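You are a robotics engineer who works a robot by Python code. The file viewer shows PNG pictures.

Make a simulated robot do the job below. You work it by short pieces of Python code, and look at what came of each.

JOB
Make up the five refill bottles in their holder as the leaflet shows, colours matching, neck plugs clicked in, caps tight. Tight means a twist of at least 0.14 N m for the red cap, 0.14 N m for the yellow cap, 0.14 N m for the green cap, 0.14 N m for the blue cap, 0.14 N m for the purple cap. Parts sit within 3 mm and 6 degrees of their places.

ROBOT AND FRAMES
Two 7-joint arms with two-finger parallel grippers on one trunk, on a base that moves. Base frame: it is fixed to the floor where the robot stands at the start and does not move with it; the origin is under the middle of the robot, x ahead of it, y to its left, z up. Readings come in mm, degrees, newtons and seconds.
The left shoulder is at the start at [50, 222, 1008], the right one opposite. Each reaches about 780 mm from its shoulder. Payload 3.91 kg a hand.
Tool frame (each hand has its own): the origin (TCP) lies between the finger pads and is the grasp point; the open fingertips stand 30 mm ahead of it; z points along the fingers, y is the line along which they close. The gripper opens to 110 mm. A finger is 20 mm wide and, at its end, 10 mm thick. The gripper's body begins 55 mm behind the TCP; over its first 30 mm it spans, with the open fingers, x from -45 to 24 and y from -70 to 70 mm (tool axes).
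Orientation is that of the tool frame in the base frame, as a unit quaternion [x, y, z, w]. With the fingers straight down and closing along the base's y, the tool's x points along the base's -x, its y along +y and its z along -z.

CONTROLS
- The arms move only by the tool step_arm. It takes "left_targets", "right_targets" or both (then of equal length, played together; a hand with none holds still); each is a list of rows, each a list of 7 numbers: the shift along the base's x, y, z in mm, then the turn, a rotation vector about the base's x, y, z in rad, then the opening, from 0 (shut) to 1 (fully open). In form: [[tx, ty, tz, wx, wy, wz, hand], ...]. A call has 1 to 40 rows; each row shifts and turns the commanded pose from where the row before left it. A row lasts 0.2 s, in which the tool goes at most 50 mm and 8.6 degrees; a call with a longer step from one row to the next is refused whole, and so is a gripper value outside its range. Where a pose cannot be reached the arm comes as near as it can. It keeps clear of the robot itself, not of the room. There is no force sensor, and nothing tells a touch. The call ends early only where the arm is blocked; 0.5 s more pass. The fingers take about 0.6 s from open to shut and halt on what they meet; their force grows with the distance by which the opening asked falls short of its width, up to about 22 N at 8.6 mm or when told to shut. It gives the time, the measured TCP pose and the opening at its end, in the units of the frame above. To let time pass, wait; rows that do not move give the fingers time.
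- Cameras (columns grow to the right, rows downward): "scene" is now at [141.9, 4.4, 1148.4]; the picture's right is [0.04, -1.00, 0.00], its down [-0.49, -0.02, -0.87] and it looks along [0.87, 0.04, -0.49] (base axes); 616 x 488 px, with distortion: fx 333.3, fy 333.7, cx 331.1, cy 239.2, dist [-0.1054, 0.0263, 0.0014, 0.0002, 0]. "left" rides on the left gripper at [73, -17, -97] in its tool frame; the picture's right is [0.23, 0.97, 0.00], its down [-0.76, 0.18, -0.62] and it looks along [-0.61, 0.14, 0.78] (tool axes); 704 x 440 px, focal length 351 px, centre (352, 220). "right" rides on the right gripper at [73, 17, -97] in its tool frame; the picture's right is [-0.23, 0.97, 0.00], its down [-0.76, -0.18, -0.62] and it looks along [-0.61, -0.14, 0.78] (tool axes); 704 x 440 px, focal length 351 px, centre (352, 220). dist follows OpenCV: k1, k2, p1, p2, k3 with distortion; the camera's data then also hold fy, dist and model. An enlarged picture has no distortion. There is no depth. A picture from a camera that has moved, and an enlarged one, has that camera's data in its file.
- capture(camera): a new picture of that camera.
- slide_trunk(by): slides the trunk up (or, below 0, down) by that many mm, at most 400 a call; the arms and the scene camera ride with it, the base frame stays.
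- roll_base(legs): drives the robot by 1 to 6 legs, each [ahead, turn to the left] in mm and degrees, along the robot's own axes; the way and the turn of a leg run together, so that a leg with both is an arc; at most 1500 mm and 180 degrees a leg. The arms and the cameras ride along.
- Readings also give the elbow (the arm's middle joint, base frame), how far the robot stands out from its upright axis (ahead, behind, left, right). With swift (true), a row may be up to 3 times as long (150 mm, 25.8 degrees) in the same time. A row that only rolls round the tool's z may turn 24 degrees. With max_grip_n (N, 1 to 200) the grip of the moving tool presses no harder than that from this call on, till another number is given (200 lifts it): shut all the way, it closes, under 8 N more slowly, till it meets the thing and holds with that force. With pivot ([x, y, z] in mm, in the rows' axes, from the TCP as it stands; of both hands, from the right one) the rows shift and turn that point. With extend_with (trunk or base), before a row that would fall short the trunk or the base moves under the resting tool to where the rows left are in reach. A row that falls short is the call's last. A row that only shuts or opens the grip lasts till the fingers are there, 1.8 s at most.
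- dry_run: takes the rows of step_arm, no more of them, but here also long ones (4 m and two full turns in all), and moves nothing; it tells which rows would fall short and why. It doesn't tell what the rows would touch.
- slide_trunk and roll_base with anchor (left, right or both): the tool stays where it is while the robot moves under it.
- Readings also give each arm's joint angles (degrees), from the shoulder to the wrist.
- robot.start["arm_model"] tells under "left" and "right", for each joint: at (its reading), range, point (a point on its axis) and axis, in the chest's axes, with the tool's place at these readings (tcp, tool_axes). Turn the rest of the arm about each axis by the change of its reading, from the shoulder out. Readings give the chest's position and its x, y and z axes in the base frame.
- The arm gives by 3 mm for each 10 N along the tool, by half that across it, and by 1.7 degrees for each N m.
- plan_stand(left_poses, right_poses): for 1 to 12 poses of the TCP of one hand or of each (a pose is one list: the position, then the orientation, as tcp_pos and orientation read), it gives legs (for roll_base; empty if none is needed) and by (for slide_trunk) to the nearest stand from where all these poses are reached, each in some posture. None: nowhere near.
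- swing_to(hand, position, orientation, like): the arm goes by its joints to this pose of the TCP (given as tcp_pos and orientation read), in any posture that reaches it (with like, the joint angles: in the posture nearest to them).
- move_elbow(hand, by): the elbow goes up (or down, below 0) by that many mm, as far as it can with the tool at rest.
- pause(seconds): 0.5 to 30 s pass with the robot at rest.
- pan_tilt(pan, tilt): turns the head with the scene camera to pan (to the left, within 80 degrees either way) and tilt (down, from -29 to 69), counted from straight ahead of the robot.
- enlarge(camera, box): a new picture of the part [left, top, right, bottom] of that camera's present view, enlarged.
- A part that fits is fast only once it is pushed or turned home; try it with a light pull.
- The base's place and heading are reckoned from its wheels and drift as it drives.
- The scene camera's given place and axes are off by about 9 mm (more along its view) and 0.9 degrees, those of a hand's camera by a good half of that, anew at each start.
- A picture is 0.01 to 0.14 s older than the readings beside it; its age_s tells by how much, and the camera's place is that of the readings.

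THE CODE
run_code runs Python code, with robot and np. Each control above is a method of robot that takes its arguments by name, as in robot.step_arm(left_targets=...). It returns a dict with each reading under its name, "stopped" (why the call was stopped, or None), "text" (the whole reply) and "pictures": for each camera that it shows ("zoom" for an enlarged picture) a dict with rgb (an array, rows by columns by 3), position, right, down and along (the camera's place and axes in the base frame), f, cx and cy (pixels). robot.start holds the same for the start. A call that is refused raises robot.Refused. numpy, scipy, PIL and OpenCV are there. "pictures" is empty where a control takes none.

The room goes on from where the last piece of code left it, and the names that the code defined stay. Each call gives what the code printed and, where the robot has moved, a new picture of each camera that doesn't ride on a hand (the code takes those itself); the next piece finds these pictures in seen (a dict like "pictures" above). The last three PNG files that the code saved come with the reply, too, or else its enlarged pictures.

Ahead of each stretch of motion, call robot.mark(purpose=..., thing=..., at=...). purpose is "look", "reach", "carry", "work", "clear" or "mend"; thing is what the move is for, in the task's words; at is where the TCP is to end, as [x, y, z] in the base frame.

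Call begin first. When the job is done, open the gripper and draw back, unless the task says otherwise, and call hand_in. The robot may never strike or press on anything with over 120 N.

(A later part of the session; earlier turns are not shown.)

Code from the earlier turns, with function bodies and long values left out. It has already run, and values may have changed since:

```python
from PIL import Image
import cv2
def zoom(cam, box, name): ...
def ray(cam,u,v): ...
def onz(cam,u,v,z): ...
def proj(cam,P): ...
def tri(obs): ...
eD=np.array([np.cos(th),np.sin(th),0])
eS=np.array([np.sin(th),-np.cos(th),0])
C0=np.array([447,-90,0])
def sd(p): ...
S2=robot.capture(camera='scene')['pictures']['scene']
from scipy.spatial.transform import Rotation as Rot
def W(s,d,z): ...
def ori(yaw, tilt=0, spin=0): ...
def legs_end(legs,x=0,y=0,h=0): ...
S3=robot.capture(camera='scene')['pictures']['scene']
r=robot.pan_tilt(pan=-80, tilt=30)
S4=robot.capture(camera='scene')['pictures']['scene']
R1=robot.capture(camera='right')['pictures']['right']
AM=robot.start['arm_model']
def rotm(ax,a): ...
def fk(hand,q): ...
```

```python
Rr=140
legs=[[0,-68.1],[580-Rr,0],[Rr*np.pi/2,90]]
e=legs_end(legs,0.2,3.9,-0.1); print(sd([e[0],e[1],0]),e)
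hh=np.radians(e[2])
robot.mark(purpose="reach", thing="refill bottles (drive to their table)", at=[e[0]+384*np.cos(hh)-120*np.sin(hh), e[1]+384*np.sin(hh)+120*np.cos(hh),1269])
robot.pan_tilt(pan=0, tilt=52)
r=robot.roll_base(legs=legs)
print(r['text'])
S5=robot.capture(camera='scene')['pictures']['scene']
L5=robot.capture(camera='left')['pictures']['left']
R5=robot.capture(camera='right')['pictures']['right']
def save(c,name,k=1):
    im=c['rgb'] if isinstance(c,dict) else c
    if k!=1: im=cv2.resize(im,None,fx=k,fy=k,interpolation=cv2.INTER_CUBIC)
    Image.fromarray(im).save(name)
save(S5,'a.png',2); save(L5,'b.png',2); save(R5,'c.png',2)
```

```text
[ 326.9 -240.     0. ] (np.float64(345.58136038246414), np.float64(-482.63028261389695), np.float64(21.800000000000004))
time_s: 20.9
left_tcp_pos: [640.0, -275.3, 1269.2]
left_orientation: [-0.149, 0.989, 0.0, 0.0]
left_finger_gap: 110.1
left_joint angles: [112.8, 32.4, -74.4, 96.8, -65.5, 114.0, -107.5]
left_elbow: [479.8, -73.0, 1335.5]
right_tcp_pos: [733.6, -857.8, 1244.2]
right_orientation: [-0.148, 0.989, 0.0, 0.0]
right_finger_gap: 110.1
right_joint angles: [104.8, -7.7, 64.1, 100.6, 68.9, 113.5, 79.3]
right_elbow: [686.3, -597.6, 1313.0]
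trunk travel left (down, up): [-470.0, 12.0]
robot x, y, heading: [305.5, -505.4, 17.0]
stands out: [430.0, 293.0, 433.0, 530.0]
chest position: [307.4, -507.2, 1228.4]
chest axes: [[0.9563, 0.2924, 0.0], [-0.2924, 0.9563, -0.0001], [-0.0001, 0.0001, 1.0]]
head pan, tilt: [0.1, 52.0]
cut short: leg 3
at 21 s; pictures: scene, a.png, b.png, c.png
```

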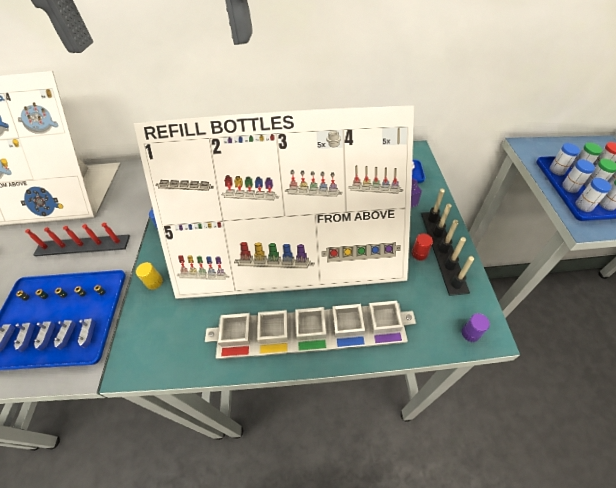

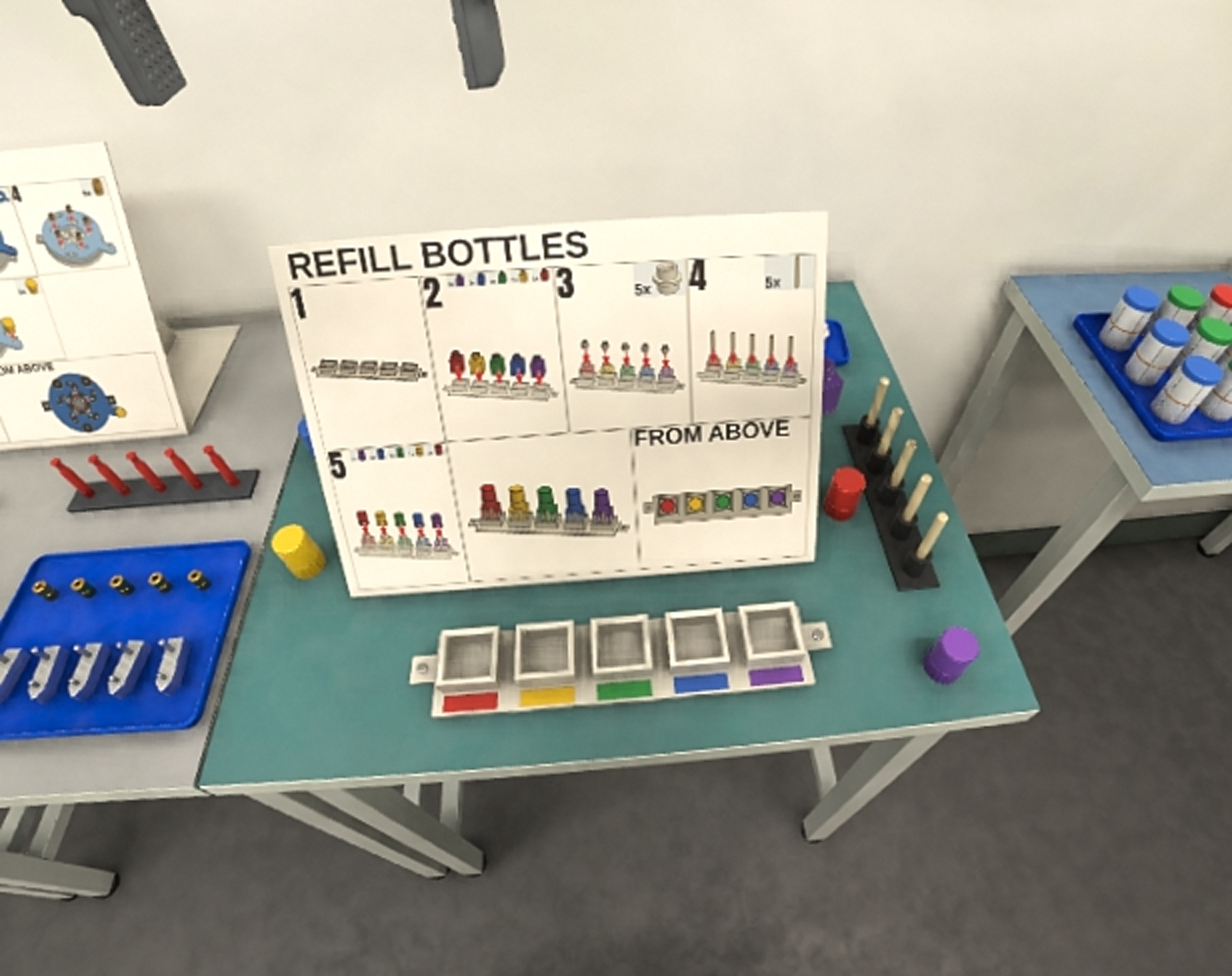

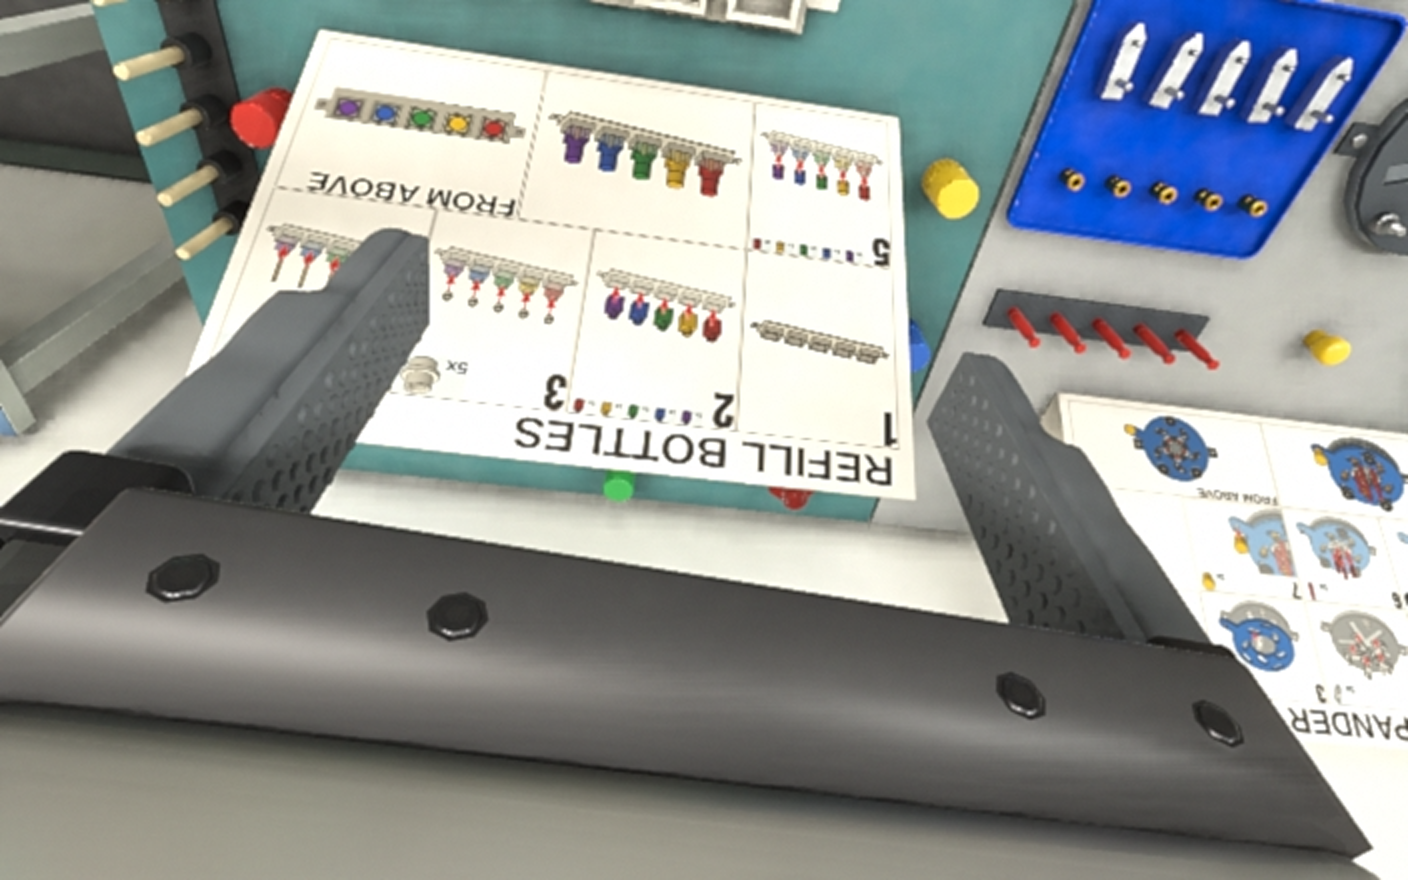

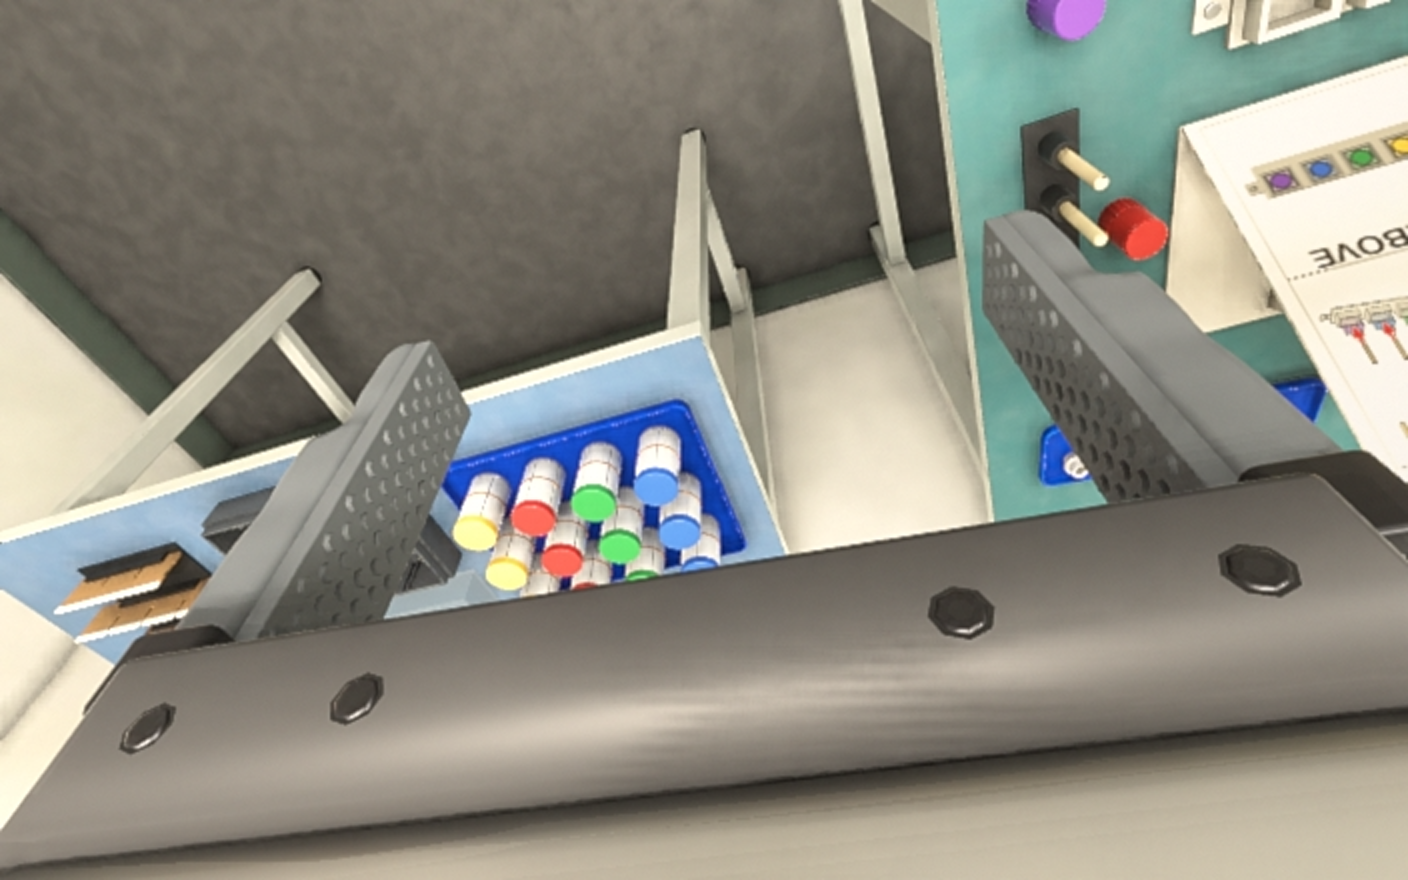

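```python
print({k:v for k,v in r.items() if k not in('pictures','text')})
for n,p in dict(legL=(238,436),legL2=(218,438),legR=(406,420)).items():
    P=onz(S5,*p,0); print(n,P,sd(P))
for n,p in dict(cL=(100.5,393),cR=(519.5,355.5),bR=(426,141),scL=(211,334),scR=(409,317.5),lfL=(176,298),lfR=(407,281)).items():
    P=onz(S5,*p,800); print(n,P,sd(P))
print(sd([305.5,-505.4,0]))
for n,o in dict(
 leafTL=[(S5,134.5,123),(L5,457.5,249)],
 leafBL=[(S5,176,298),(L5,449.5,58.5)],
 leafBR=[(S5,407,281),(L5,160.5,15),(R5,591,63.5)],
 rcap=[(S5,424,240),(L5,126,61),(R5,571,119)],
 pcap=[(S5,479.5,322),(R5,533,7)],
 scR=[(S5,409,317.5),(R5,606.5,5.5)],
 st0=[(S5,470.5,258),(L5,60,36),(R5,551,91.5)],
 ycap=[(S5,144.5,269),(L5,478,98.5)]).items():
    p,e=tri(o); print(n,p,sd(p),np.round(e,1))
```

```text
{'stopped': None, 'time_s': 20.9, 'left_tcp_pos': [640.0, -275.3, 1269.2], 'left_orientation': [-0.149, 0.989, 0.0, 0.0], 'left_finger_gap': 110.1, 'left_joint angles': [112.8, 32.4, -74.4, 96.8, -65.5, 114.0, -107.5], 'left_elbow': [479.8, -73.0, 1335.5], 'right_tcp_pos': [733.6, -857.8, 1244.2], 'right_orientation': [-0.148, 0.989, 0.0, 0.0], 'right_finger_gap': 110.1, 'right_joint angles': [104.8, -7.7, 64.1, 100.6, 68.9, 113.5, 79.3], 'right_elbow': [686.3, -597.6, 1313.0], 'trunk travel left (down, up)': [-470.0, 12.0], 'robot x, y, heading': [305.5, -505.4, 17.0], 'stands out': [430.0, 293.0, 433.0, 530.0], 'chest position': [307.4, -507.2, 1228.4], 'chest axes': [[0.9563, 0.2924, 0.0], [-0.2924, 0.9563, -0.0001], [-0.0001, 0.0001, 1.0]], 'head pan, tilt': [0.1, 52.0], 'cut short': 'leg 3'}
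legL [ 470.6 -108.8    0. ] [26.2 14.9  0. ]
legL2 [441.3 -43.1   0. ] [-45.6  12.1   0. ]
legR [ 701.3 -671.7    0. ] [634.5  20.1   0. ]
cL [425.2 -93.3 800. ] [ -5.  -21.5 800. ]
cR [ 681.6 -716.4  800. ] [668.7 -14.8 800. ]
bR [1217.5 -494.3  800. ] [661.5 565.2 800. ]
scL [ 569.2 -214.7  800. ] [161.2  67.1 800. ]
scR [ 698.  -527.4  800. ] [499.3  70.6 800. ]
lfL [ 609.7 -118.8  800. ] [ 87.2 140.4 800. ]
lfR [ 769.5 -512.   800. ] [511.6 142.8 800. ]
[ 333.1 -285.6    0. ]
leafTL [ 757.9  -57.  1058.9] [  84.8  300.9 1058.9] [3.1 3.1]
leafBL [ 619.6 -107.2  778.6] [ 80.1 153.8 778.6] [3.5 3.5]
leafBR [ 777.4 -508.2  797.3] [511.  151.5 797.3] [6.6 4.9 2.8]
rcap [ 847.4 -523.9  837.4] [551.6 210.6 837.4] [3.4 3.4 1.5]
pcap [ 707.9 -635.2  834.1] [603.1  39.8 834.1] [3. 3.]
scR [ 701.8 -525.4  800.9] [498.9  74.9 800.9] [4.4 4.4]
st0 [ 813.  -591.8  874.3] [601.9 153.4 874.3] [18.1 28.3 14.4]
ycap [637.7 -46.5 824.6] [ 30.4 193.2 824.6] [4.6 4.6]
at 21 s; pictures: none, as the robot has not moved
```

```python
X0=r['robot x, y, heading']
seenst=set()
for s0 in (200,270,330,390,460):
  for yawp in (0,):
   for d in (480,520,540,560,580,600,620,640):
    pl=W(s0-222,d,1150); pr=W(s0+222,d,1150)
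    q=list(ori(21.8,90).as_quat())
    rr=robot.plan_stand(left_poses=[list(pl)+q],right_poses=[list(pr)+q])
    lg=rr.get('legs')
    e=legs_end(lg,*X0) if lg is not None else None
    print(s0,d,rr['text'].replace('\n',' | '), None if e is None else (sd([e[0],e[1],0]),round(e[2],1)))
print('gcap',sd(onz(L5,310,243,845)),'red',sd(onz(L5,397,249,862)))
print('plug',sd(onz(R5,538,233,815)),'tray',sd(onz(R5,521,243,810)),sd(onz(R5,521,214,810)),sd(onz(R5,662,190,810)))
print('purple',sd(onz(S5,416,200,820)),sd(onz(S5,422,170,810)))
Zd=zoom('scene',[395,135,495,300],'a.png')
Ze=zoom('right',[480,40,704,270],'b.png')
```

```text
200 480 legs: [[0.0, 45.0], [106.1, 0.0], [0.0, -45.0]] | by: 0.0 (array([ 264.7, -204.6,    0. ]), np.float64(17.0))
200 520 legs: [[0.0, 45.0], [106.1, 0.0], [0.0, -45.0]] | by: -100.0 (array([ 264.7, -204.6,    0. ]), np.float64(17.0))
200 540 legs: [[0.0, 45.0], [106.1, 0.0], [0.0, -45.0]] | by: -100.0 (array([ 264.7, -204.6,    0. ]), np.float64(17.0))
200 560 legs: [[0.0, 45.0], [106.1, 0.0], [0.0, -45.0]] | by: -100.0 (array([ 264.7, -204.6,    0. ]), np.float64(17.0))
200 580 legs: None | by: None None
200 600 legs: None | by: None None
200 620 legs: None | by: None None
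200 640 legs: None | by: None None
270 480 legs: [[0.0, 45.0], [106.1, 0.0], [0.0, -45.0]] | by: 0.0 (array([ 264.7, -204.6,    0. ]), np.float64(17.0))
270 520 legs: [[0.0, 45.0], [106.1, 0.0], [0.0, -45.0]] | by: -100.0 (array([ 264.7, -204.6,    0. ]), np.float64(17.0))
270 540 legs: [[150.0, 0.0]] | by: -300.0 (array([ 345.7, -136.2,    0. ]), np.float64(17.0))
270 560 legs: [[150.0, 0.0]] | by: -300.0 (array([ 345.7, -136.2,    0. ]), np.float64(17.0))
270 580 legs: [[150.0, 0.0]] | by: -300.0 (array([ 345.7, -136.2,    0. ]), np.float64(17.0))
270 600 legs: None | by: None None
270 620 legs: None | by: None None
270 640 legs: None | by: None None
330 480 legs: [[75.0, 0.0]] | by: -100.0 (array([ 339.4, -210.9,    0. ]), np.float64(17.0))
330 520 legs: [[150.0, 0.0]] | by: -300.0 (array([ 345.7, -136.2,    0. ]), np.float64(17.0))
330 540 legs: [[150.0, 0.0]] | by: -300.0 (array([ 345.7, -136.2,    0. ]), np.float64(17.0))
330 560 legs: [[150.0, 0.0]] | by: -300.0 (array([ 345.7, -136.2,    0. ]), np.float64(17.0))
330 580 legs: [[150.0, 0.0]] | by: -300.0 (array([ 345.7, -136.2,    0. ]), np.float64(17.0))
330 600 legs: None | by: None None
330 620 legs: None | by: None None
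330 640 legs: None | by: None None
390 480 legs: [[75.0, 0.0]] | by: -100.0 (array([ 339.4, -210.9,    0. ]), np.float64(17.0))
390 520 legs: [[150.0, 0.0]] | by: -300.0 (array([ 345.7, -136.2,    0. ]), np.float64(17.0))
390 540 legs: [[150.0, 0.0]] | by: -300.0 (array([ 345.7, -136.2,    0. ]), np.float64(17.0))
390 560 legs: [[150.0, 0.0]] | by: -300.0 (array([ 345.7, -136.2,    0. ]), np.float64(17.0))
390 580 legs: [[150.0, 0.0]] | by: -300.0 (array([ 345.7, -136.2,    0. ]), np.float64(17.0))
390 600 legs: None | by: None None
390 620 legs: None | by: None None
390 640 legs: None | by: None None
460 480 legs: [[0.0, -45.0], [106.1, 0.0], [0.0, 45.0]] | by: -100.0 (array([ 414.2, -217.2,    0. ]), np.float64(17.0))
460 520 legs: [[150.0, 0.0]] | by: -300.0 (array([ 345.7, -136.2,    0. ]), np.float64(17.0))
460 540 legs: [[150.0, 0.0]] | by: -300.0 (array([ 345.7, -136.2,    0. ]), np.float64(17.0))
460 560 legs: [[150.0, 0.0]] | by: -300.0 (array([ 345.7, -136.2,    0. ]), np.float64(17.0))
460 580 legs: [[150.0, 0.0]] | by: -300.0 (array([ 345.7, -136.2,    0. ]), np.float64(17.0))
460 600 legs: None | by: None None
460 620 legs: None | by: None None
460 640 legs: None | by: None None
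gcap [268.7 516.1 845. ] red [ 98.  490.9 862. ]
plug [586.4 454.4 815. ] tray [617.1 477.3 810. ] [615.5 399.4 810. ] [372.  420.2 810. ]
purple [570.1 328.7 820. ] [614.1 436.8 810. ]
at 21 s; pictures: scene, a.png, b.png
```

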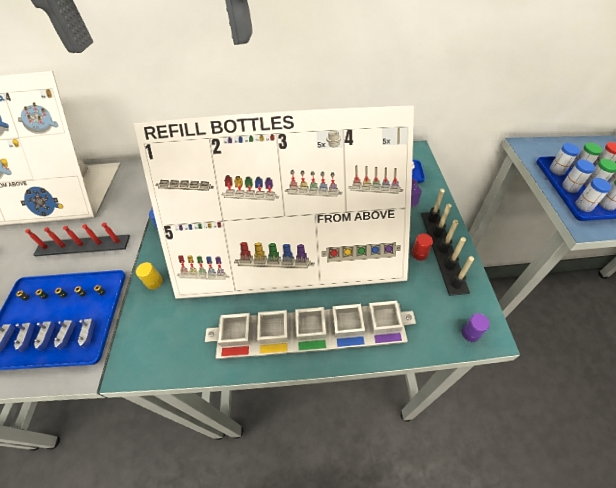

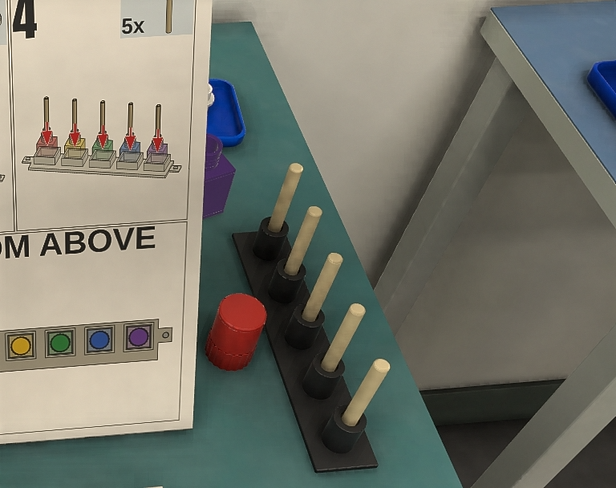

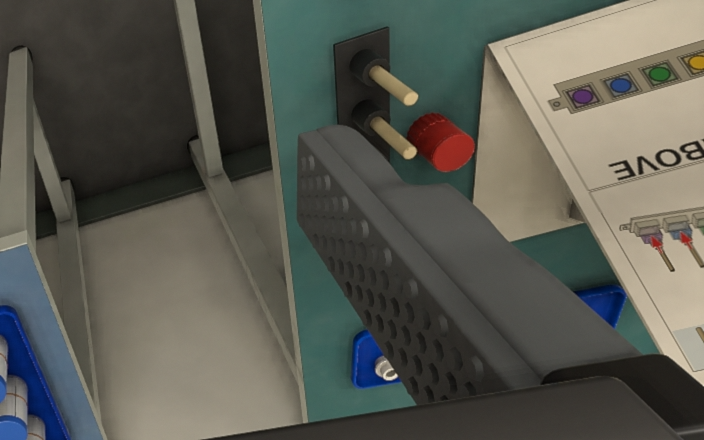

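```python
from scipy.optimize import least_squares, minimize
def Rz(a): return Rot.from_euler('z',a,degrees=True).as_matrix()
# analytic-ish IK: for swivel angle phi of the elbow about the shoulder-wrist line
def ik(hand,p,Rm,q0,elbow=None,w=0.0):
    lo=np.array(AM[hand]['range'])[:,0]+1; hi=np.array(AM[hand]['range'])[:,1]-1
    q=np.clip(np.array(q0,float),lo,hi)
    for it in range(60):
        pp,RR,pts,axs=fk(hand,q)
        e=np.r_[p-pp,200*Rot.from_matrix(Rm@RR.T).as_rotvec()]
        J=np.vstack([np.cross(axs,pp-pts).T,200*axs.T])
        if elbow is not None:
            Je=np.zeros((3,7)); Je[:,:3]=np.cross(axs[:3],pts[3]-pts[:3]).T
            ww=w*(0.7**it if it>10 else 1) if it<30 else 0
            J=np.vstack([J,ww*Je]); e=np.r_[e,ww*(elbow-pts[3])]
        if np.linalg.norm(e)<0.05: break
        free=np.ones(7,bool)
        for k in range(3):
            Jf=J[:,free]; dq=np.zeros(7); dq[free]=np.linalg.solve(Jf.T@Jf+25*np.eye(free.sum()),Jf.T@e)
            dq=np.degrees(dq); bad=((q<=lo)&(dq<0))|((q>=hi)&(dq>0))
            if not bad.any(): break
            free&=~bad
            if not free.any(): break
        m=np.abs(dq).max()
        if m>20: dq*=20/m
        q=np.clip(q+dq,lo,hi)
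    pp,RR,pts,axs=fk(hand,q)
    return q,np.linalg.norm(p-pp)+200*np.linalg.norm(Rot.from_matrix(Rm@RR.T).as_rotvec())
def spheres(hand,q):
    pp,RR,pts,axs=fk(hand,q); S=[]
    for t in np.linspace(0,1,7): S.append((*(pts[1]*(1-t)+pts[3]*t),58))
    for t in np.linspace(0.1,1,8): S.append((*(pts[3]*(1-t)+pts[5]*t),52 if t<0.5 else 45))
    for z in (-160,-130): S.append((*(pp+RR@[0,0,z]),42))
    sg=-1 if hand=='left' else 1
    for y in (-42,0,42): 
        S.append((*(pp+RR@[-10,y,-82]),38))
    S.append((*(pp+RR@[82,sg*19,-108]),33))
    return np.array(S)
LEAF=dict(s0=84,s1=512,d0=145,z0=800,d1=298,z1=1063)
def leafdist(P):
    q=P-C0; s=q@eS; d=q@eD; z=P[:,2]; L=LEAF
    u=np.array([L['d1']-L['d0'],L['z1']-L['z0']],float); n=np.linalg.norm(u); u/=n
    t=np.clip((d-L['d0'])*u[0]+(z-L['z0'])*u[1],0,n)
    return np.sqrt((s-np.clip(s,L['s0'],L['s1']))**2+(d-L['d0']-t*u[0])**2+(z-L['z0']-t*u[1])**2)
def clear(hand,q,cp,cR):
    S=spheres(hand,q); P=S[:,:3]@cR.T+cp
    return (leafdist(P)-S[:,3]).min()
QN={'left':np.array([60,40,-50,70,-40,70,-60.]),'right':np.array([60,40,50,70,40,70,60.])}
def best(hand,P,Rw,cp,cR,allsol=False):
    p=cR.T@(P-cp); Rm=cR.T@Rw
    sh=np.array(AM[hand]['point'][1]); wr=p-Rm[:,2]*190
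    D=np.linalg.norm(wr-sh)
    if D>583: return None
    ax=(wr-sh)/D; up=np.array([0,0,1.])-ax*ax[2]; up/=np.linalg.norm(up); side=np.cross(up,ax)*(1 if hand=='left' else -1)
    a=(298.3**2-288.7**2+D*D)/(2*D); h=np.sqrt(max(298.3**2-a*a,0)); out=[]
    for phi in (0,30,60,90,120):
        el=sh+ax*a+h*(np.cos(np.radians(phi))*up+np.sin(np.radians(phi))*side)
        q,e=ik(hand,p,Rm,QN[hand],el,0.5)
        if e<1: out.append((clear(hand,q,cp,cR),phi,q))
    if allsol: return out
    return max(out,key=lambda o:o[0]) if out else None
import time
T={'red':('left',95,488,835),'green':('left',112,409,835),'blue':('left',210,450,835),'gcap':('left',269,516,840),'plugL':('right',410,445,835),'plugR':('right',586,450,835),'purple':('right',565,330,835)}
t0=time.time()
for (s0,d0,hd,cz) in [(330,-200,0,1238),(330,-170,0,1238),(330,-200,0,1140)]:
    cp=W(s0,d0,cz); cR=Rz(21.8+hd); print('stand',s0,d0,hd,cz)
    for n,(h,s,d,z) in T.items():
        o=[]
        for tl in (0,15,25,35,45):
            b=best(h,W(s,d,z),ori(21.8,tl).as_matrix(),cp,cR)
            o.append('  -   ' if b is None else '%3d/%3d'%(b[0],b[1]))
        print('  ',n.ljust(7),o)
print(time.time()-t0)
rr=robot.dry_run(right_targets=[[0,100,0,0,0,0,1]]); print(rr['text'])
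```

```text
stand 330 -200 0 1238
   red     ['  -   ', '  -   ', '  -   ', '  -   ', '-26/ 90']
   green   ['  -   ', '-37/120', '-30/  0', '-38/120', '-40/120']
   blue    ['  -   ', '  -   ', '-27/  0', '-36/120', '-42/ 30']
   gcap    ['  -   ', '  -   ', '  -   ', '  -   ', '  -   ']
   plugL   ['  -   ', '  -   ', '  -   ', '  -   ', '  -   ']
   plugR   ['  -   ', '  -   ', ' 12/120', '  9/  0', '  3/  0']
   purple  [' -1/120', '  1/ 90', '  1/ 60', '  -   ', '  -   ']
stand 330 -170 0 1238
   red     ['  -   ', '  -   ', '-27/  0', '-22/ 90', '-14/ 90']
   green   ['-15/  0', '-30/ 30', '-31/ 90', '-37/ 60', '-42/120']
   blue    ['  -   ', '-25/  0', '-28/ 30', '-31/120', '-40/ 90']
   gcap    ['  -   ', '  -   ', '  -   ', '  -   ', '  -   ']
   plugL   ['  -   ', '  -   ', '  -   ', '  -   ', '  -   ']
   plugR   ['  -   ', '  9/  0', '  2/ 60', '  0/  0', ' -1/  0']
   purple  [' -4/ 90', '  1/ 90', '  1/ 90', '  -   ', '  -   ']
stand 330 -200 0 1140
   red     ['  -   ', '  -   ', '-27/ 90', '-18/ 90', '-10/ 90']
   green   ['-32/ 90', '-27/120', '-31/ 90', '-33/120', '-41/ 30']
   blue    ['  -   ', '-32/ 90', '-31/  0', '-33/ 60', '-34/120']
   gcap    ['  -   ', '  -   ', '  -   ', '  -   ', '-31/ 30']
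   plugL   ['  -   ', '  -   ', '  -   ', '  -   ', '  -   ']
   plugR   ['  -   ', '  2/  0', '  0/  0', '  0/  0', '  0/ 30']
   purple  [' -5/120', '  0/ 90', '  1/ 90', '  -   ', '  -   ']
12.024073839187622
every row is in reach
at 21 s; pictures: scene
```

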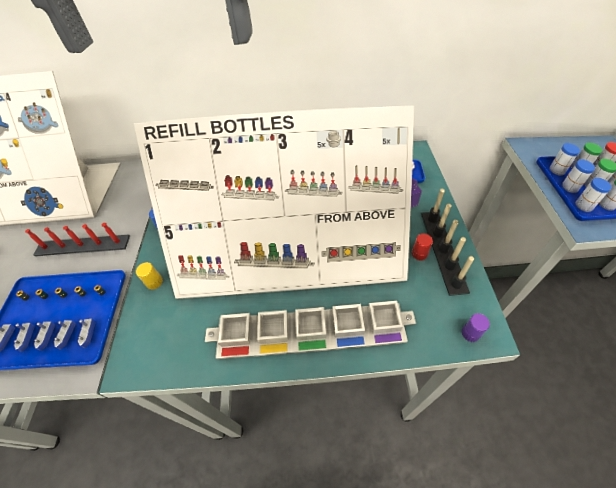

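```python
def Rax(ax,a):
    a=np.asarray(a,float); c,s=np.cos(a),np.sin(a); o=np.ones_like(a); z=np.zeros_like(a)
    M={'x':[o,z,z,z,c,-s,z,s,c],'y':[c,z,s,z,o,z,-s,z,c],'z':[c,-s,z,s,c,z,z,z,o]}[ax]
    return np.stack(M,-1).reshape(a.shape+(3,3))
RT0=np.diag([-1.,1,-1])
_q4=np.radians(np.linspace(8,144,400)); _D=np.linalg.norm(np.array([20,0,-297.6])+Rax('y',-_q4)@np.array([-20,0,-288.]),axis=1)
def aik(hand,p,Rm,phis):
    """all solutions over swivel angles; returns q (N,7), elbow (N,3), wrist, phi"""
    sg=1 if hand=='left' else -1
    sh=np.array([50,222.2*sg,0]); wr=p-Rm[:,2]*190; D=np.linalg.norm(wr-sh)
    if D>_D[0] or D<_D[-1]: return None
    q4=np.interp(-D,-_D,_q4); e0=np.array([20,0,-297.6]); v=e0+Rax('y',-q4)@np.array([-20,0,-288.])
    a0=v/D; b0=np.cross([0,1,0],a0); 
    if b0@(e0-a0*(e0@a0))<0: b0=-b0
    F0=np.stack([a0,b0,np.cross(a0,b0)],1)
    ax=(wr-sh)/D; up=np.array([0,0,1.])-ax*ax[2]; up/=np.linalg.norm(up); side=np.cross(up,ax)*sg
    ph=np.radians(np.asarray(phis,float)); b=np.cos(ph)[:,None]*up+np.sin(ph)[:,None]*side
    F=np.stack([np.broadcast_to(ax,b.shape),b,np.cross(ax,b)],2); R3=F@F0.T
    el=sh+R3@e0
    E=Rot.from_matrix(R3).as_euler('YXZ',degrees=True)
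    Wm=np.swapaxes(R3@Rax('y',-q4),1,2)@(Rm@RT0.T)
    Z=Rot.from_matrix(Wm).as_euler('ZYZ',degrees=True)
    wrap=lambda a:(a+180)%360-180
    Q=[];EL=[];PH=[]
    for e in (E,np.stack([wrap(E[:,0]+180),wrap(180-E[:,1]),wrap(E[:,2]+180)],1)):
        for z in (Z,np.stack([wrap(Z[:,0]+180),-Z[:,1],wrap(Z[:,2]+180)],1)):
            Q.append(np.stack([-e[:,0],sg*e[:,1],sg*e[:,2],np.full(len(e),np.degrees(q4)),sg*z[:,0],-z[:,1],sg*z[:,2]],1)); EL.append(el); PH.append(np.asarray(phis,float))
    Q=np.vstack(Q);EL=np.vstack(EL);PH=np.concatenate(PH)
    rg=np.array(AM[hand]['range']); mg=np.minimum(Q-rg[:,0],rg[:,1]-Q).min(1); ok=mg>1
    if not ok.any(): return None
    return dict(q=Q[ok],el=EL[ok],wr=wr,sh=sh,phi=PH[ok],mg=mg[ok])
import warnings; warnings.filterwarnings('ignore')
for h in ('left','right'):
    q=r[h+'_joint angles']; p,Rm,pts,_=fk(h,q); o=aik(h,p,Rm,np.arange(-90,181,1))
    i=np.argmin(np.abs(o['q']-q).sum(1)); print(o['q'][i],q,o['phi'][i])
# second leaflet
for n,o in dict(TR=[(S2,167,153),(S5,52,71)],BR=[(S2,217,276),(S5,94,217),(L5,529,197)]).items():
    p,e=tri(o); print(n,sd(p),e)
print('wall',sd(onz(S5,560,268,0)), sd(onz(R5,400,156,0)))
print('blue table',sd(onz(S5,505,138,800)),sd(onz(S5,573,243,800)),sd(tri([(S5,573,243),(R5,350,167)])[0]),sd(onz(R5,346,65,0)))
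```

```text
[ 113.    32.5  -74.7   96.8  -65.4  113.8 -107.6] [112.8, 32.4, -74.4, 96.8, -65.5, 114.0, -107.5] 94.0
[109.7  -9.8  69.4 100.6  65.4 108.5  81.5] [104.8, -7.7, 64.1, 100.6, 68.9, 113.5, 79.3] -90.0
TR [-163.1  528.  1057.4] [0.008300222958785729, 0.008300222958513454]
BR [-144.1  363.9  802.5] [2.0729697276389123, 6.498957690228875, 6.402389598137825]
wall [1550.6  602.2    0. ] [824.9 660.    0. ]
blue table [892.7 569.8 800. ] [888.8 200.7 800. ] [897.4 208.9 792.4] [927.4 240.9   0. ]
at 21 s; pictures: none, as the robot has not moved
```

```python
def plate(P,L):
    q=P-C0; s=q@eS; d=q@eD; z=P[...,2]
    u=np.array([L['d1']-L['d0'],L['z1']-L['z0']],float); n=np.linalg.norm(u); u/=n
    t=np.clip((d-L['d0'])*u[0]+(z-L['z0'])*u[1],0,n)
    return np.sqrt((s-np.clip(s,L['s0'],L['s1']))**2+(d-L['d0']-t*u[0])**2+(z-L['z0']-t*u[1])**2)
LEAF2=dict(s0=-590,s1=-150,d0=364,z0=800,d1=525,z1=1063)
STK=dict(s0=597,s1=612,d0=120,z0=885,d1=330,z1=885.1)
def room(P):
    return np.minimum.reduce([plate(P,LEAF),plate(P,LEAF2),plate(P,STK),620-(P-C0)@eD,P[...,2]-800])
def body(Pc):
    q=np.abs(Pc-np.array([0,0,-100]))-np.array([125,130,200])
    return np.minimum(np.linalg.norm(np.maximum(q,0),axis=-1), np.linalg.norm(Pc-np.array([60,0,150]),axis=-1)-110)
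PHI=np.arange(-100,181,10)
def handsph(hand):
    sg=-1 if hand=='left' else 1
    return np.array([[0,0,-160,42],[0,0,-130,42],[-10,-42,-82,38],[-10,0,-82,38],[-10,42,-82,38],[82,sg*19,-108,33]],float)
def evalpose(hand,P,Rw,cp,cR,full=False):
    o=aik(hand,cR.T@(P-cp),cR.T@Rw,PHI)
    if o is None: return None
    H=handsph(hand); Hp=P+H[:,:3]@Rw.T
    ch=min((room(Hp)-H[:,3]).min(),(body((Hp-cp)@cR)-H[:,3]).min()+15)
    t=np.linspace(0.35,1,5)[None,:,None]; U=o['sh']*(1-t)+o['el'][:,None]*t
    t=np.linspace(0.1,1,8)[None,:,None]; F=o['el'][:,None]*(1-t)+o['wr']*t
    Pc=np.concatenate([U,F],1); rad=np.r_[[58]*5,[52]*4,[45]*4]
    c=np.minimum((room(Pc@cR.T+cp)-rad).min(1),(body(Pc)-rad).min(1)+25)
    c=np.minimum(c,ch); c=np.minimum(c,o['mg']*8); c=np.minimum(c,(o['q'][:,3]-8)*3)
    if full: o['c']=c; return o
    i=np.argmax(c); return c[i],o['phi'][i],o['q'][i]
def bestspin(hand,P,cp,cR,spins=range(-180,180,30),tilt=0,az=0):
    b=None
    for sp in spins:
        e=evalpose(hand,P,ori(21.8+az,tilt,sp).as_matrix(),cp,cR)
        if e is not None and (b is None or e[0]>b[0]): b=(e[0],e[1],sp,e[2])
    return b
T={'red':(95,488,840),'green':(112,409,840),'blue':(210,450,840),'yel':(310,400,840),'gcap':(269,516,840),'plugL':(410,445,835),'plugR':(586,450,835),'purple':(565,330,840),'h0':(205,78,880),'h4':(455,78,880)}
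t0=time.time()
print(' '*26,[k.ljust(4)[:5] for k in T])
for hand,sgn in (('left',-1),('right',1)):
  for s0 in (270,330,400):
    for hd in (30,45,60,75,90):
        cp=W(s0,-205,1238); cR=Rz(21.8+sgn*hd); o=[]
        for n,p in T.items():
            b=bestspin(hand,W(*p),cp,cR); o.append('  - ' if b is None else '%4d'%b[0])
        print(hand.ljust(6),s0,str(sgn*hd).ljust(4),' '*10,o)
print(time.time()-t0)
```

```text
['red ', 'green', 'blue', 'yel ', 'gcap', 'plugL', 'plugR', 'purpl', 'h0  ', 'h4  ']
left   270 -30             ['  15', '  17', '  20', '  11', '  - ', '  - ', '  - ', '  - ', '  26', '  71']
left   270 -45             ['  45', '  33', '  36', '  26', '  27', '  15', '  - ', ' -26', '  - ', '  92']
left   270 -60             ['  58', '  45', '  58', '  26', '  56', '  42', '  - ', '  -3', '  - ', '  83']
left   270 -75             ['  72', '  47', '  74', '  42', '  56', '  51', '  14', '   6', '  - ', '  73']
left   270 -90             ['  51', '  16', '  70', '  41', '  56', '  66', '  38', '  13', '  - ', '   8']
left   330 -30             ['   7', '  20', '  23', '  16', '  - ', '  - ', '  - ', '  - ', '  - ', '  81']
left   330 -45             ['  38', '  35', '  32', '  26', '  38', '  31', '  - ', '  -5', '  - ', '  92']
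left   330 -60             ['  54', '  44', '  68', '  40', '  56', '  46', '  -3', '   6', '  - ', '  75']
left   330 -75             ['  56', '  45', '  72', '  43', '  56', '  68', '  42', '  13', '  - ', '  - ']
left   330 -90             ['  - ', '  32', '  33', '  41', '  56', '  68', '  49', '  17', '  52', '  - ']
left   400 -30             ['  - ', '  20', '  22', '  11', '  - ', '   6', '  - ', ' -31', '  - ', '  75']
left   400 -45             ['  24', '  34', '  36', '  23', '  40', '  33', '  - ', '   6', '  - ', '  69']
left   400 -60             ['  39', '  41', '  65', '  40', '  56', '  44', '  38', '  14', '  - ', '  - ']
left   400 -75             ['  - ', '   8', '  64', '  42', '  46', '  70', '  56', '  17', '  - ', '  - ']
left   400 -90             ['  - ', '  15', '  47', '  40', '  52', '  68', '  66', '  17', '  75', '  - ']
right  270 30              ['  - ', '  - ', '  - ', '  13', '  - ', '  19', '  33', '  17', '  75', '  - ']
right  270 45              ['  - ', '  17', '  37', '  25', '  26', '  29', '  40', '  17', '  71', '  - ']
right  270 60              ['  35', '  36', '  50', '  40', '  56', '  62', '  40', '  15', '   8', '  - ']
right  270 75              ['  63', '  35', '  74', '  42', '  56', '  66', '  28', '   6', '  - ', '  - ']
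right  270 90              ['  73', '  46', '  73', '  41', '  56', '  46', '  - ', '  -4', '  - ', '  75']
right  330 30              ['  - ', '  - ', '  - ', '  13', '  - ', '  18', '  56', '  17', '  81', '  - ']
right  330 45              ['  - ', ' -11', '  25', '  26', '  - ', '  31', '  63', '  17', '  92', '  - ']
right  330 60              ['  - ', '  28', '  48', '  25', '  56', '  62', '  59', '  17', '  75', '  - ']
right  330 75              ['  46', '  40', '  55', '  42', '  56', '  69', '  33', '  14', '  - ', '  - ']
right  330 90              ['  59', '  45', '  72', '  41', '  36', '  60', '  23', '   6', '  - ', '  52']
right  400 30              ['  - ', '  - ', '  - ', '   2', '  - ', '  11', '  74', '  17', '  68', '  34']
right  400 45              ['  - ', '  - ', '  - ', '  24', '  - ', '  33', '  74', '  17', '  92', '  - ']
right  400 60              ['  - ', '   2', '  40', '  36', '  33', '  43', '  74', '  17', '  88', '  - ']
right  400 75              ['  - ', '  29', '  52', '  42', '  56', '  70', '  63', '  17', '  74', '  - ']
right  400 90              ['  36', '  36', '  67', '  41', '  56', '  67', '  45', '  14', '  18', '  - ']
6.58415961265564
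at 21 s; pictures: none, as the robot has not moved
```

```python
def state(rr):
    global ST
    ST=rr; return rr
def chest(rr=None):
    rr=rr or ST
    return np.array(rr['chest position']),np.array(rr['chest axes']).T
state(r)
def fkw(hand,q,rr=None):
    cp,cR=chest(rr); p,Rm,pts,_=fk(hand,q); return cp+cR@p,cR@Rm,pts@cR.T+cp
def qclear(hand,q,cp,cR):
    S=spheres(hand,q); P=S[:,:3]@cR.T+cp
    return (room(P)-S[:,3]).min()
cp,cR=chest()
P=W(760,20,1150); Rw=ori(21.8,0,90).as_matrix()
o=evalpose('right',P,Rw,cp,cR,full=True)
for q,ph,c,el in zip(o['q'],o['phi'],o['c'],o['el']): print(ph,q,round(c),sd(cR@el+cp))
cp2=W(330,-205,1238); cR2=Rz(21.8)
for sp in (0,45,90,135,180,-90,-45):
    print(sp,evalpose('right',W(565,330,840),ori(21.8,0,sp).as_matrix(),cp2,cR2))
```

```text
-50.0 [ 136.4  -20.1  116.9  113.2 -129.   -69.5 -169.9] 17 [ 492.8  -43.4 1429. ]
-40.0 [ 143.8  -15.9  124.9  113.2 -136.9  -63.3 -163.6] 30 [ 510.8  -67.7 1456.4]
-30.0 [ 150.4  -10.8  132.1  113.2 -145.9  -58.  -156. ] 44 [ 533.4  -93.2 1478.5]
-20.0 [ 156.3   -4.9  138.6  113.2 -156.3  -53.9 -147.1] 55 [ 560.  -119.2 1494.8]
100.0 [ 118.    84.8  -97.3  113.2  100.8 -107.8  -64.9] 57 [ 858.2 -235.5 1248.2]
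-50.0 [136.4 -20.1 116.9 113.2  51.   69.5  10.1] 23 [ 492.8  -43.4 1429. ]
-40.0 [143.8 -15.9 124.9 113.2  43.1  63.3  16.4] 30 [ 510.8  -67.7 1456.4]
-30.0 [150.4 -10.8 132.1 113.2  34.1  58.   24. ] 44 [ 533.4  -93.2 1478.5]
-20.0 [156.3  -4.9 138.6 113.2  23.7  53.9  32.9] 55 [ 560.  -119.2 1494.8]
-10.0 [161.4   1.5 144.5 113.2  12.2  51.3  43.1] 20 [ 589.8 -145.  1504.8]
100.0 [118.   84.8 -97.3 113.2 -79.2 107.8 115.1] 57 [ 858.2 -235.5 1248.2]
40.0 [ -1.4 141.  -12.1 113.2 136.9 -63.3 -88.5] 48 [ 753.3 -244.1 1456.4]
50.0 [  0.5 132.9  -7.7 113.2 129.  -69.5 -82.2] 113 [ 781.8 -253.7 1429.1]
60.0 [  1.7 124.7  -3.  113.2 122.2 -76.4 -77. ] 145 [ 806.8 -259.  1397.5]
70.0 [  1.8 116.5   2.7 113.2 116.2 -83.8 -72.9] 152 [ 827.5 -259.8 1362.5]
80.0 [ -0.7 108.3  10.7 113.2 110.7 -91.5 -69.5] 158 [ 843.3 -256.  1325.2]
90.0 [-11.3 100.5  26.7 113.2 105.6 -99.6 -66.8] 123 [ 853.6 -247.9 1286.7]
100.0 [ -62.    95.2   82.7  113.2  100.8 -107.8  -64.9] 32 [ 858.2 -235.5 1248.2]
40.0 [ -1.4 141.  -12.1 113.2 -43.1  63.3  91.5] 48 [ 753.3 -244.1 1456.4]
50.0 [  0.5 132.9  -7.7 113.2 -51.   69.5  97.8] 113 [ 781.8 -253.7 1429.1]
60.0 [  1.7 124.7  -3.  113.2 -57.8  76.4 103. ] 145 [ 806.8 -259.  1397.5]
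70.0 [  1.8 116.5   2.7 113.2 -63.8  83.8 107.1] 152 [ 827.5 -259.8 1362.5]
80.0 [ -0.7 108.3  10.7 113.2 -69.3  91.5 110.5] 158 [ 843.3 -256.  1325.2]
90.0 [-11.3 100.5  26.7 113.2 -74.4  99.6 113.2] 123 [ 853.6 -247.9 1286.7]
100.0 [-62.   95.2  82.7 113.2 -79.2 107.8 115.1] 32 [ 858.2 -235.5 1248.2]
0 (np.float64(0.2310083570914614), np.float64(40.0), array([  90.1,   19.9, -143.8,   59.7,  124.7,  -45.9,   25.4]))
45 (np.float64(14.928775841974186), np.float64(40.0), array([  90.1,   19.9, -143.8,   59.7,  124.7,  -45.9,  -19.6]))
90 (np.float64(17.907155177132722), np.float64(40.0), array([  90.1,   19.9, -143.8,   59.7,  124.7,  -45.9,  -64.6]))
135 (np.float64(0.08867937842934026), np.float64(40.0), array([  90.1,   19.9, -143.8,   59.7,  124.7,  -45.9, -109.6]))
180 (np.float64(-1.0952422794507726), np.float64(40.0), array([  90.1,   19.9, -143.8,   59.7,  124.7,  -45.9, -154.6]))
-90 (np.float64(4.9605633110181415), np.float64(40.0), array([  90.1,   19.9, -143.8,   59.7,  124.7,  -45.9,  115.4]))
-45 (np.float64(-1.0892292244191992), np.float64(40.0), array([  90.1,   19.9, -143.8,   59.7,  124.7,  -45.9,   70.4]))
at 21 s; pictures: none, as the robot has not moved
```

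```python
print({k:v for k,v in rr.items() if k!='pictures'})
q0=np.array(ST['right_joint angles'])
p0=np.array(ST['right_tcp_pos'])
res=[]
for (s,d,z) in [(760,20,1150),(760,20,1050),(760,20,980),(720,100,1100),(760,100,1000),(800,-50,980),(700,150,1150),(700,200,1150)]:
  for sp in (90,):
    P=W(s,d,z); o=evalpose('right',P,ori(21.8,0,sp).as_matrix(),cp,cR,full=True)
    if o is None: continue
    for q,ph,c in zip(o['q'],o['phi'],o['c']):
        if ph<40 or q[5]<0 or q[0]<15: continue
        dev=0; cl=1e9; zmin=1e9
        for t in np.linspace(0,1,15):
            qq=q0+(q-q0)*t; pp,_,_=fkw('right',qq); u=(P-p0)/np.linalg.norm(P-p0); a=np.clip((pp-p0)@u,0,np.linalg.norm(P-p0))
            dev=max(dev,np.linalg.norm(pp-p0-a*u)); cl=min(cl,qclear('right',qq,cp,cR)); zmin=min(zmin,pp[2])
        res.append((dev,(s,d,z),ph,q,round(c),round(cl),round(zmin)))
res.sort(key=lambda x:x[0])
for x in res[:14]: print(x)
```

```text
{'stopped': None, 'text': 'every row is in reach', 'every row is in reach': ''}
(np.float64(248.24948116515978), (760, 100, 1000), np.float64(120.0), array([  33.6,   58.3,  -21.5,  100. , -114.1,  109.1,  106.1]), 47, 202, 1000)
(np.float64(248.3264617640607), (760, 20, 1050), np.float64(100.0), array([ 15.4,  82.4,  -8.5, 117.5, -93.3,  99.6, 114. ]), 123, 251, 1050)
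(np.float64(266.7213214186331), (760, 20, 980), np.float64(90.0), array([ 16.4,  84.4, -24.7, 116.3, -98.5,  85. , 113.8]), 163, 194, 980)
(np.float64(273.2998178018093), (760, 100, 1000), np.float64(110.0), array([  41.1,   65. ,  -34.6,  100. , -107.1,  101.8,  108.9]), 105, 202, 1000)
(np.float64(304.3394620039534), (720, 100, 1100), np.float64(110.0), array([ 67. ,  65.3, -49.1, 104. , -94.8, 111.4, 119.6]), 29, 241, 1100)
(np.float64(311.04110720432664), (760, 100, 1000), np.float64(100.0), array([  55. ,   70.4,  -54.1,  100. , -100.5,   94.3,  110.8]), 155, 202, 1000)
(np.float64(316.8617531832381), (800, -50, 980), np.float64(60.0), array([ 19.3, 110.5, -46. , 122. , -85.7,  58.6, 104.5]), 159, 224, 980)
(np.float64(333.00964115460374), (800, -50, 980), np.float64(70.0), array([ 42.1, 105.4, -62.8, 122. , -90.4,  67.5, 104.9]), 161, 224, 980)
(np.float64(345.3768544267622), (720, 100, 1100), np.float64(100.0), array([ 84.5,  69.2, -71.6, 104. , -88.7, 103.4, 119.8]), 93, 241, 1100)
(np.float64(363.1526290019398), (760, 100, 1000), np.float64(90.0), array([ 77.5,  73.3, -82.2, 100. , -94.2,  86.6, 111.8]), 157, 201, 1000)
(np.float64(363.93315901325747), (800, -50, 980), np.float64(80.0), array([ 76.5, 103.3, -91. , 122. , -94.9,  76.3, 104.4]), 162, 224, 980)
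(np.float64(364.50436911905126), (700, 200, 1150), np.float64(110.0), array([ 88.5,  46.8, -65.1,  75.7, -97.3, 112.7, 112.4]), 18, 214, 1150)
(np.float64(372.9915671545643), (760, 20, 1150), np.float64(100.0), array([118. ,  84.8, -97.3, 113.2, -79.2, 107.8, 115.1]), 57, 310, 1150)
(np.float64(373.19739359893333), (700, 150, 1150), np.float64(100.0), array([ 96.8,  57.6, -78.4,  90.5, -86. , 107.2, 119. ]), 62, 229, 1150)
at 21 s; pictures: none, as the robot has not moved
```

```python
from scipy.spatial.transform import Slerp
CMD={}
GR={'left':1.0,'right':1.0}
def tcp(h,rr=None):
    rr=rr or ST
    return np.array(rr[h+'_tcp_pos'],float),Rot.from_quat(rr[h+'_orientation'])
def sync(hs=('left','right')):
    for h in hs: CMD[h]=tcp(h)
sync()
def mkpath(h,wps,v=42,w=7.5,sm=1.6,start=None,g0=None):
    """wps: (p,R,g[,v]) ; returns list of poses per row"""
    p,R=start or CMD[h]; g=GR[h] if g0 is None else g0
    ts=[0]; ps=[p]; Rs=[R]; gs=[g]
    for wp in wps:
        p1=ps[-1] if wp[0] is None else np.array(wp[0],float); R1=Rs[-1] if wp[1] is None else wp[1]; g1=gs[-1] if wp[2] is None else wp[2]
        vv=wp[3] if len(wp)>3 else v
        dt=max(np.linalg.norm(p1-ps[-1])/vv,np.degrees((R1*Rs[-1].inv()).magnitude())/w,0.3)
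        ts.append(ts[-1]+dt); ps.append(p1); Rs.append(R1); gs.append(g1)
    ts=np.array(ts); ps=np.array(ps); sl=Slerp(ts,Rot.concatenate(Rs))
    n=int(np.ceil(ts[-1]+sm-1e-6)); k=(ts[-1]+sm)/n; out=[]
    for i in range(1,n+1):
        tt=np.clip(i*k-np.linspace(0,sm,9),0,ts[-1])
        pp=np.array([np.interp(tt,ts,ps[:,j]).mean() for j in range(3)])
        out.append((pp,sl(tt).mean(),float(np.interp(tt,ts,gs).mean())))
    out[-1]=(ps[-1],Rs[-1],gs[-1])
    return out
def torows(h,poses,start=None):
    p,R=start or CMD[h]; rows=[]
    for pp,RR,g in poses:
        rows.append([*map(float,pp-p),*map(float,(RR*R.inv()).as_rotvec()),float(np.clip(g,0,1))]); p,R=pp,RR
    return rows
def report(hs):
    for h in hs:
        p,R=tcp(h); dp=p-CMD[h][0]
        print(h,'sd',sd(p),'err',dp,'%.1f deg'%np.degrees((R*CMD[h][1].inv()).magnitude()),'gap',ST[h+'_finger_gap'],'q',np.array(ST[h+'_joint angles']),'elbow',sd(ST[h+'_elbow']),'clr %.0f'%qclear(h,ST[h+'_joint angles'],*chest()))
def run(paths,quiet=False,**kw):
    n=max(len(v) for v in paths.values())
    for h in paths: paths[h]=paths[h]+[paths[h][-1]]*(n-len(paths[h]))
    for i in range(0,n,40):
        a={h+'_targets':torows(h,P[i:i+40]) for h,P in paths.items()}
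        rr=state(robot.step_arm(**a,**kw))
        for h,P in paths.items():
            e=P[i:i+40][-1]; CMD[h]=(e[0],e[1]); GR[h]=e[2]
        extra=[k for k in rr if k not in KEYS0]
        if rr['stopped'] or extra:
            print('!!',rr['stopped'],{k:rr[k] for k in extra}); 
            if not quiet: report(paths)
            return False
    if not quiet: report(paths)
    return True
KEYS0=set(robot.start.keys())
def go(h,wps,v=42,w=7.5,sm=1.6,quiet=False,**kw): return run({h:mkpath(h,wps,v,w,sm)},quiet=quiet,**kw)
def dry(h,wps,**kw):
    rows=torows(h,mkpath(h,wps,**kw)); return robot.dry_run(**{h+'_targets':rows[:40]})['text']
def cap(c): return robot.capture(camera=c)['pictures'][c]
P=W(760,0,1060); wps=[(P,ori(21.8,0,90),0.7)]
print(dry('right',wps))
robot.mark(purpose="reach", thing="purple bottle", at=list(P))
go('right',wps)
R6=cap('right'); save(R6,'a.png',2)
```

```text
every row is in reach
!! None {"right joints allow a turn about the tool's z of": [180.0, -210.0]}
right sd [ 760.2    2.2 1060. ] err [2.1 0.6 0. ] 0.2 deg gap 77.2 q [111.4 -23.4 106.2 120.8  76.3  74.3  -7.3] elbow [ 483.6   16.  1323.4] clr 264
at 24 s; pictures: scene, a.png
```

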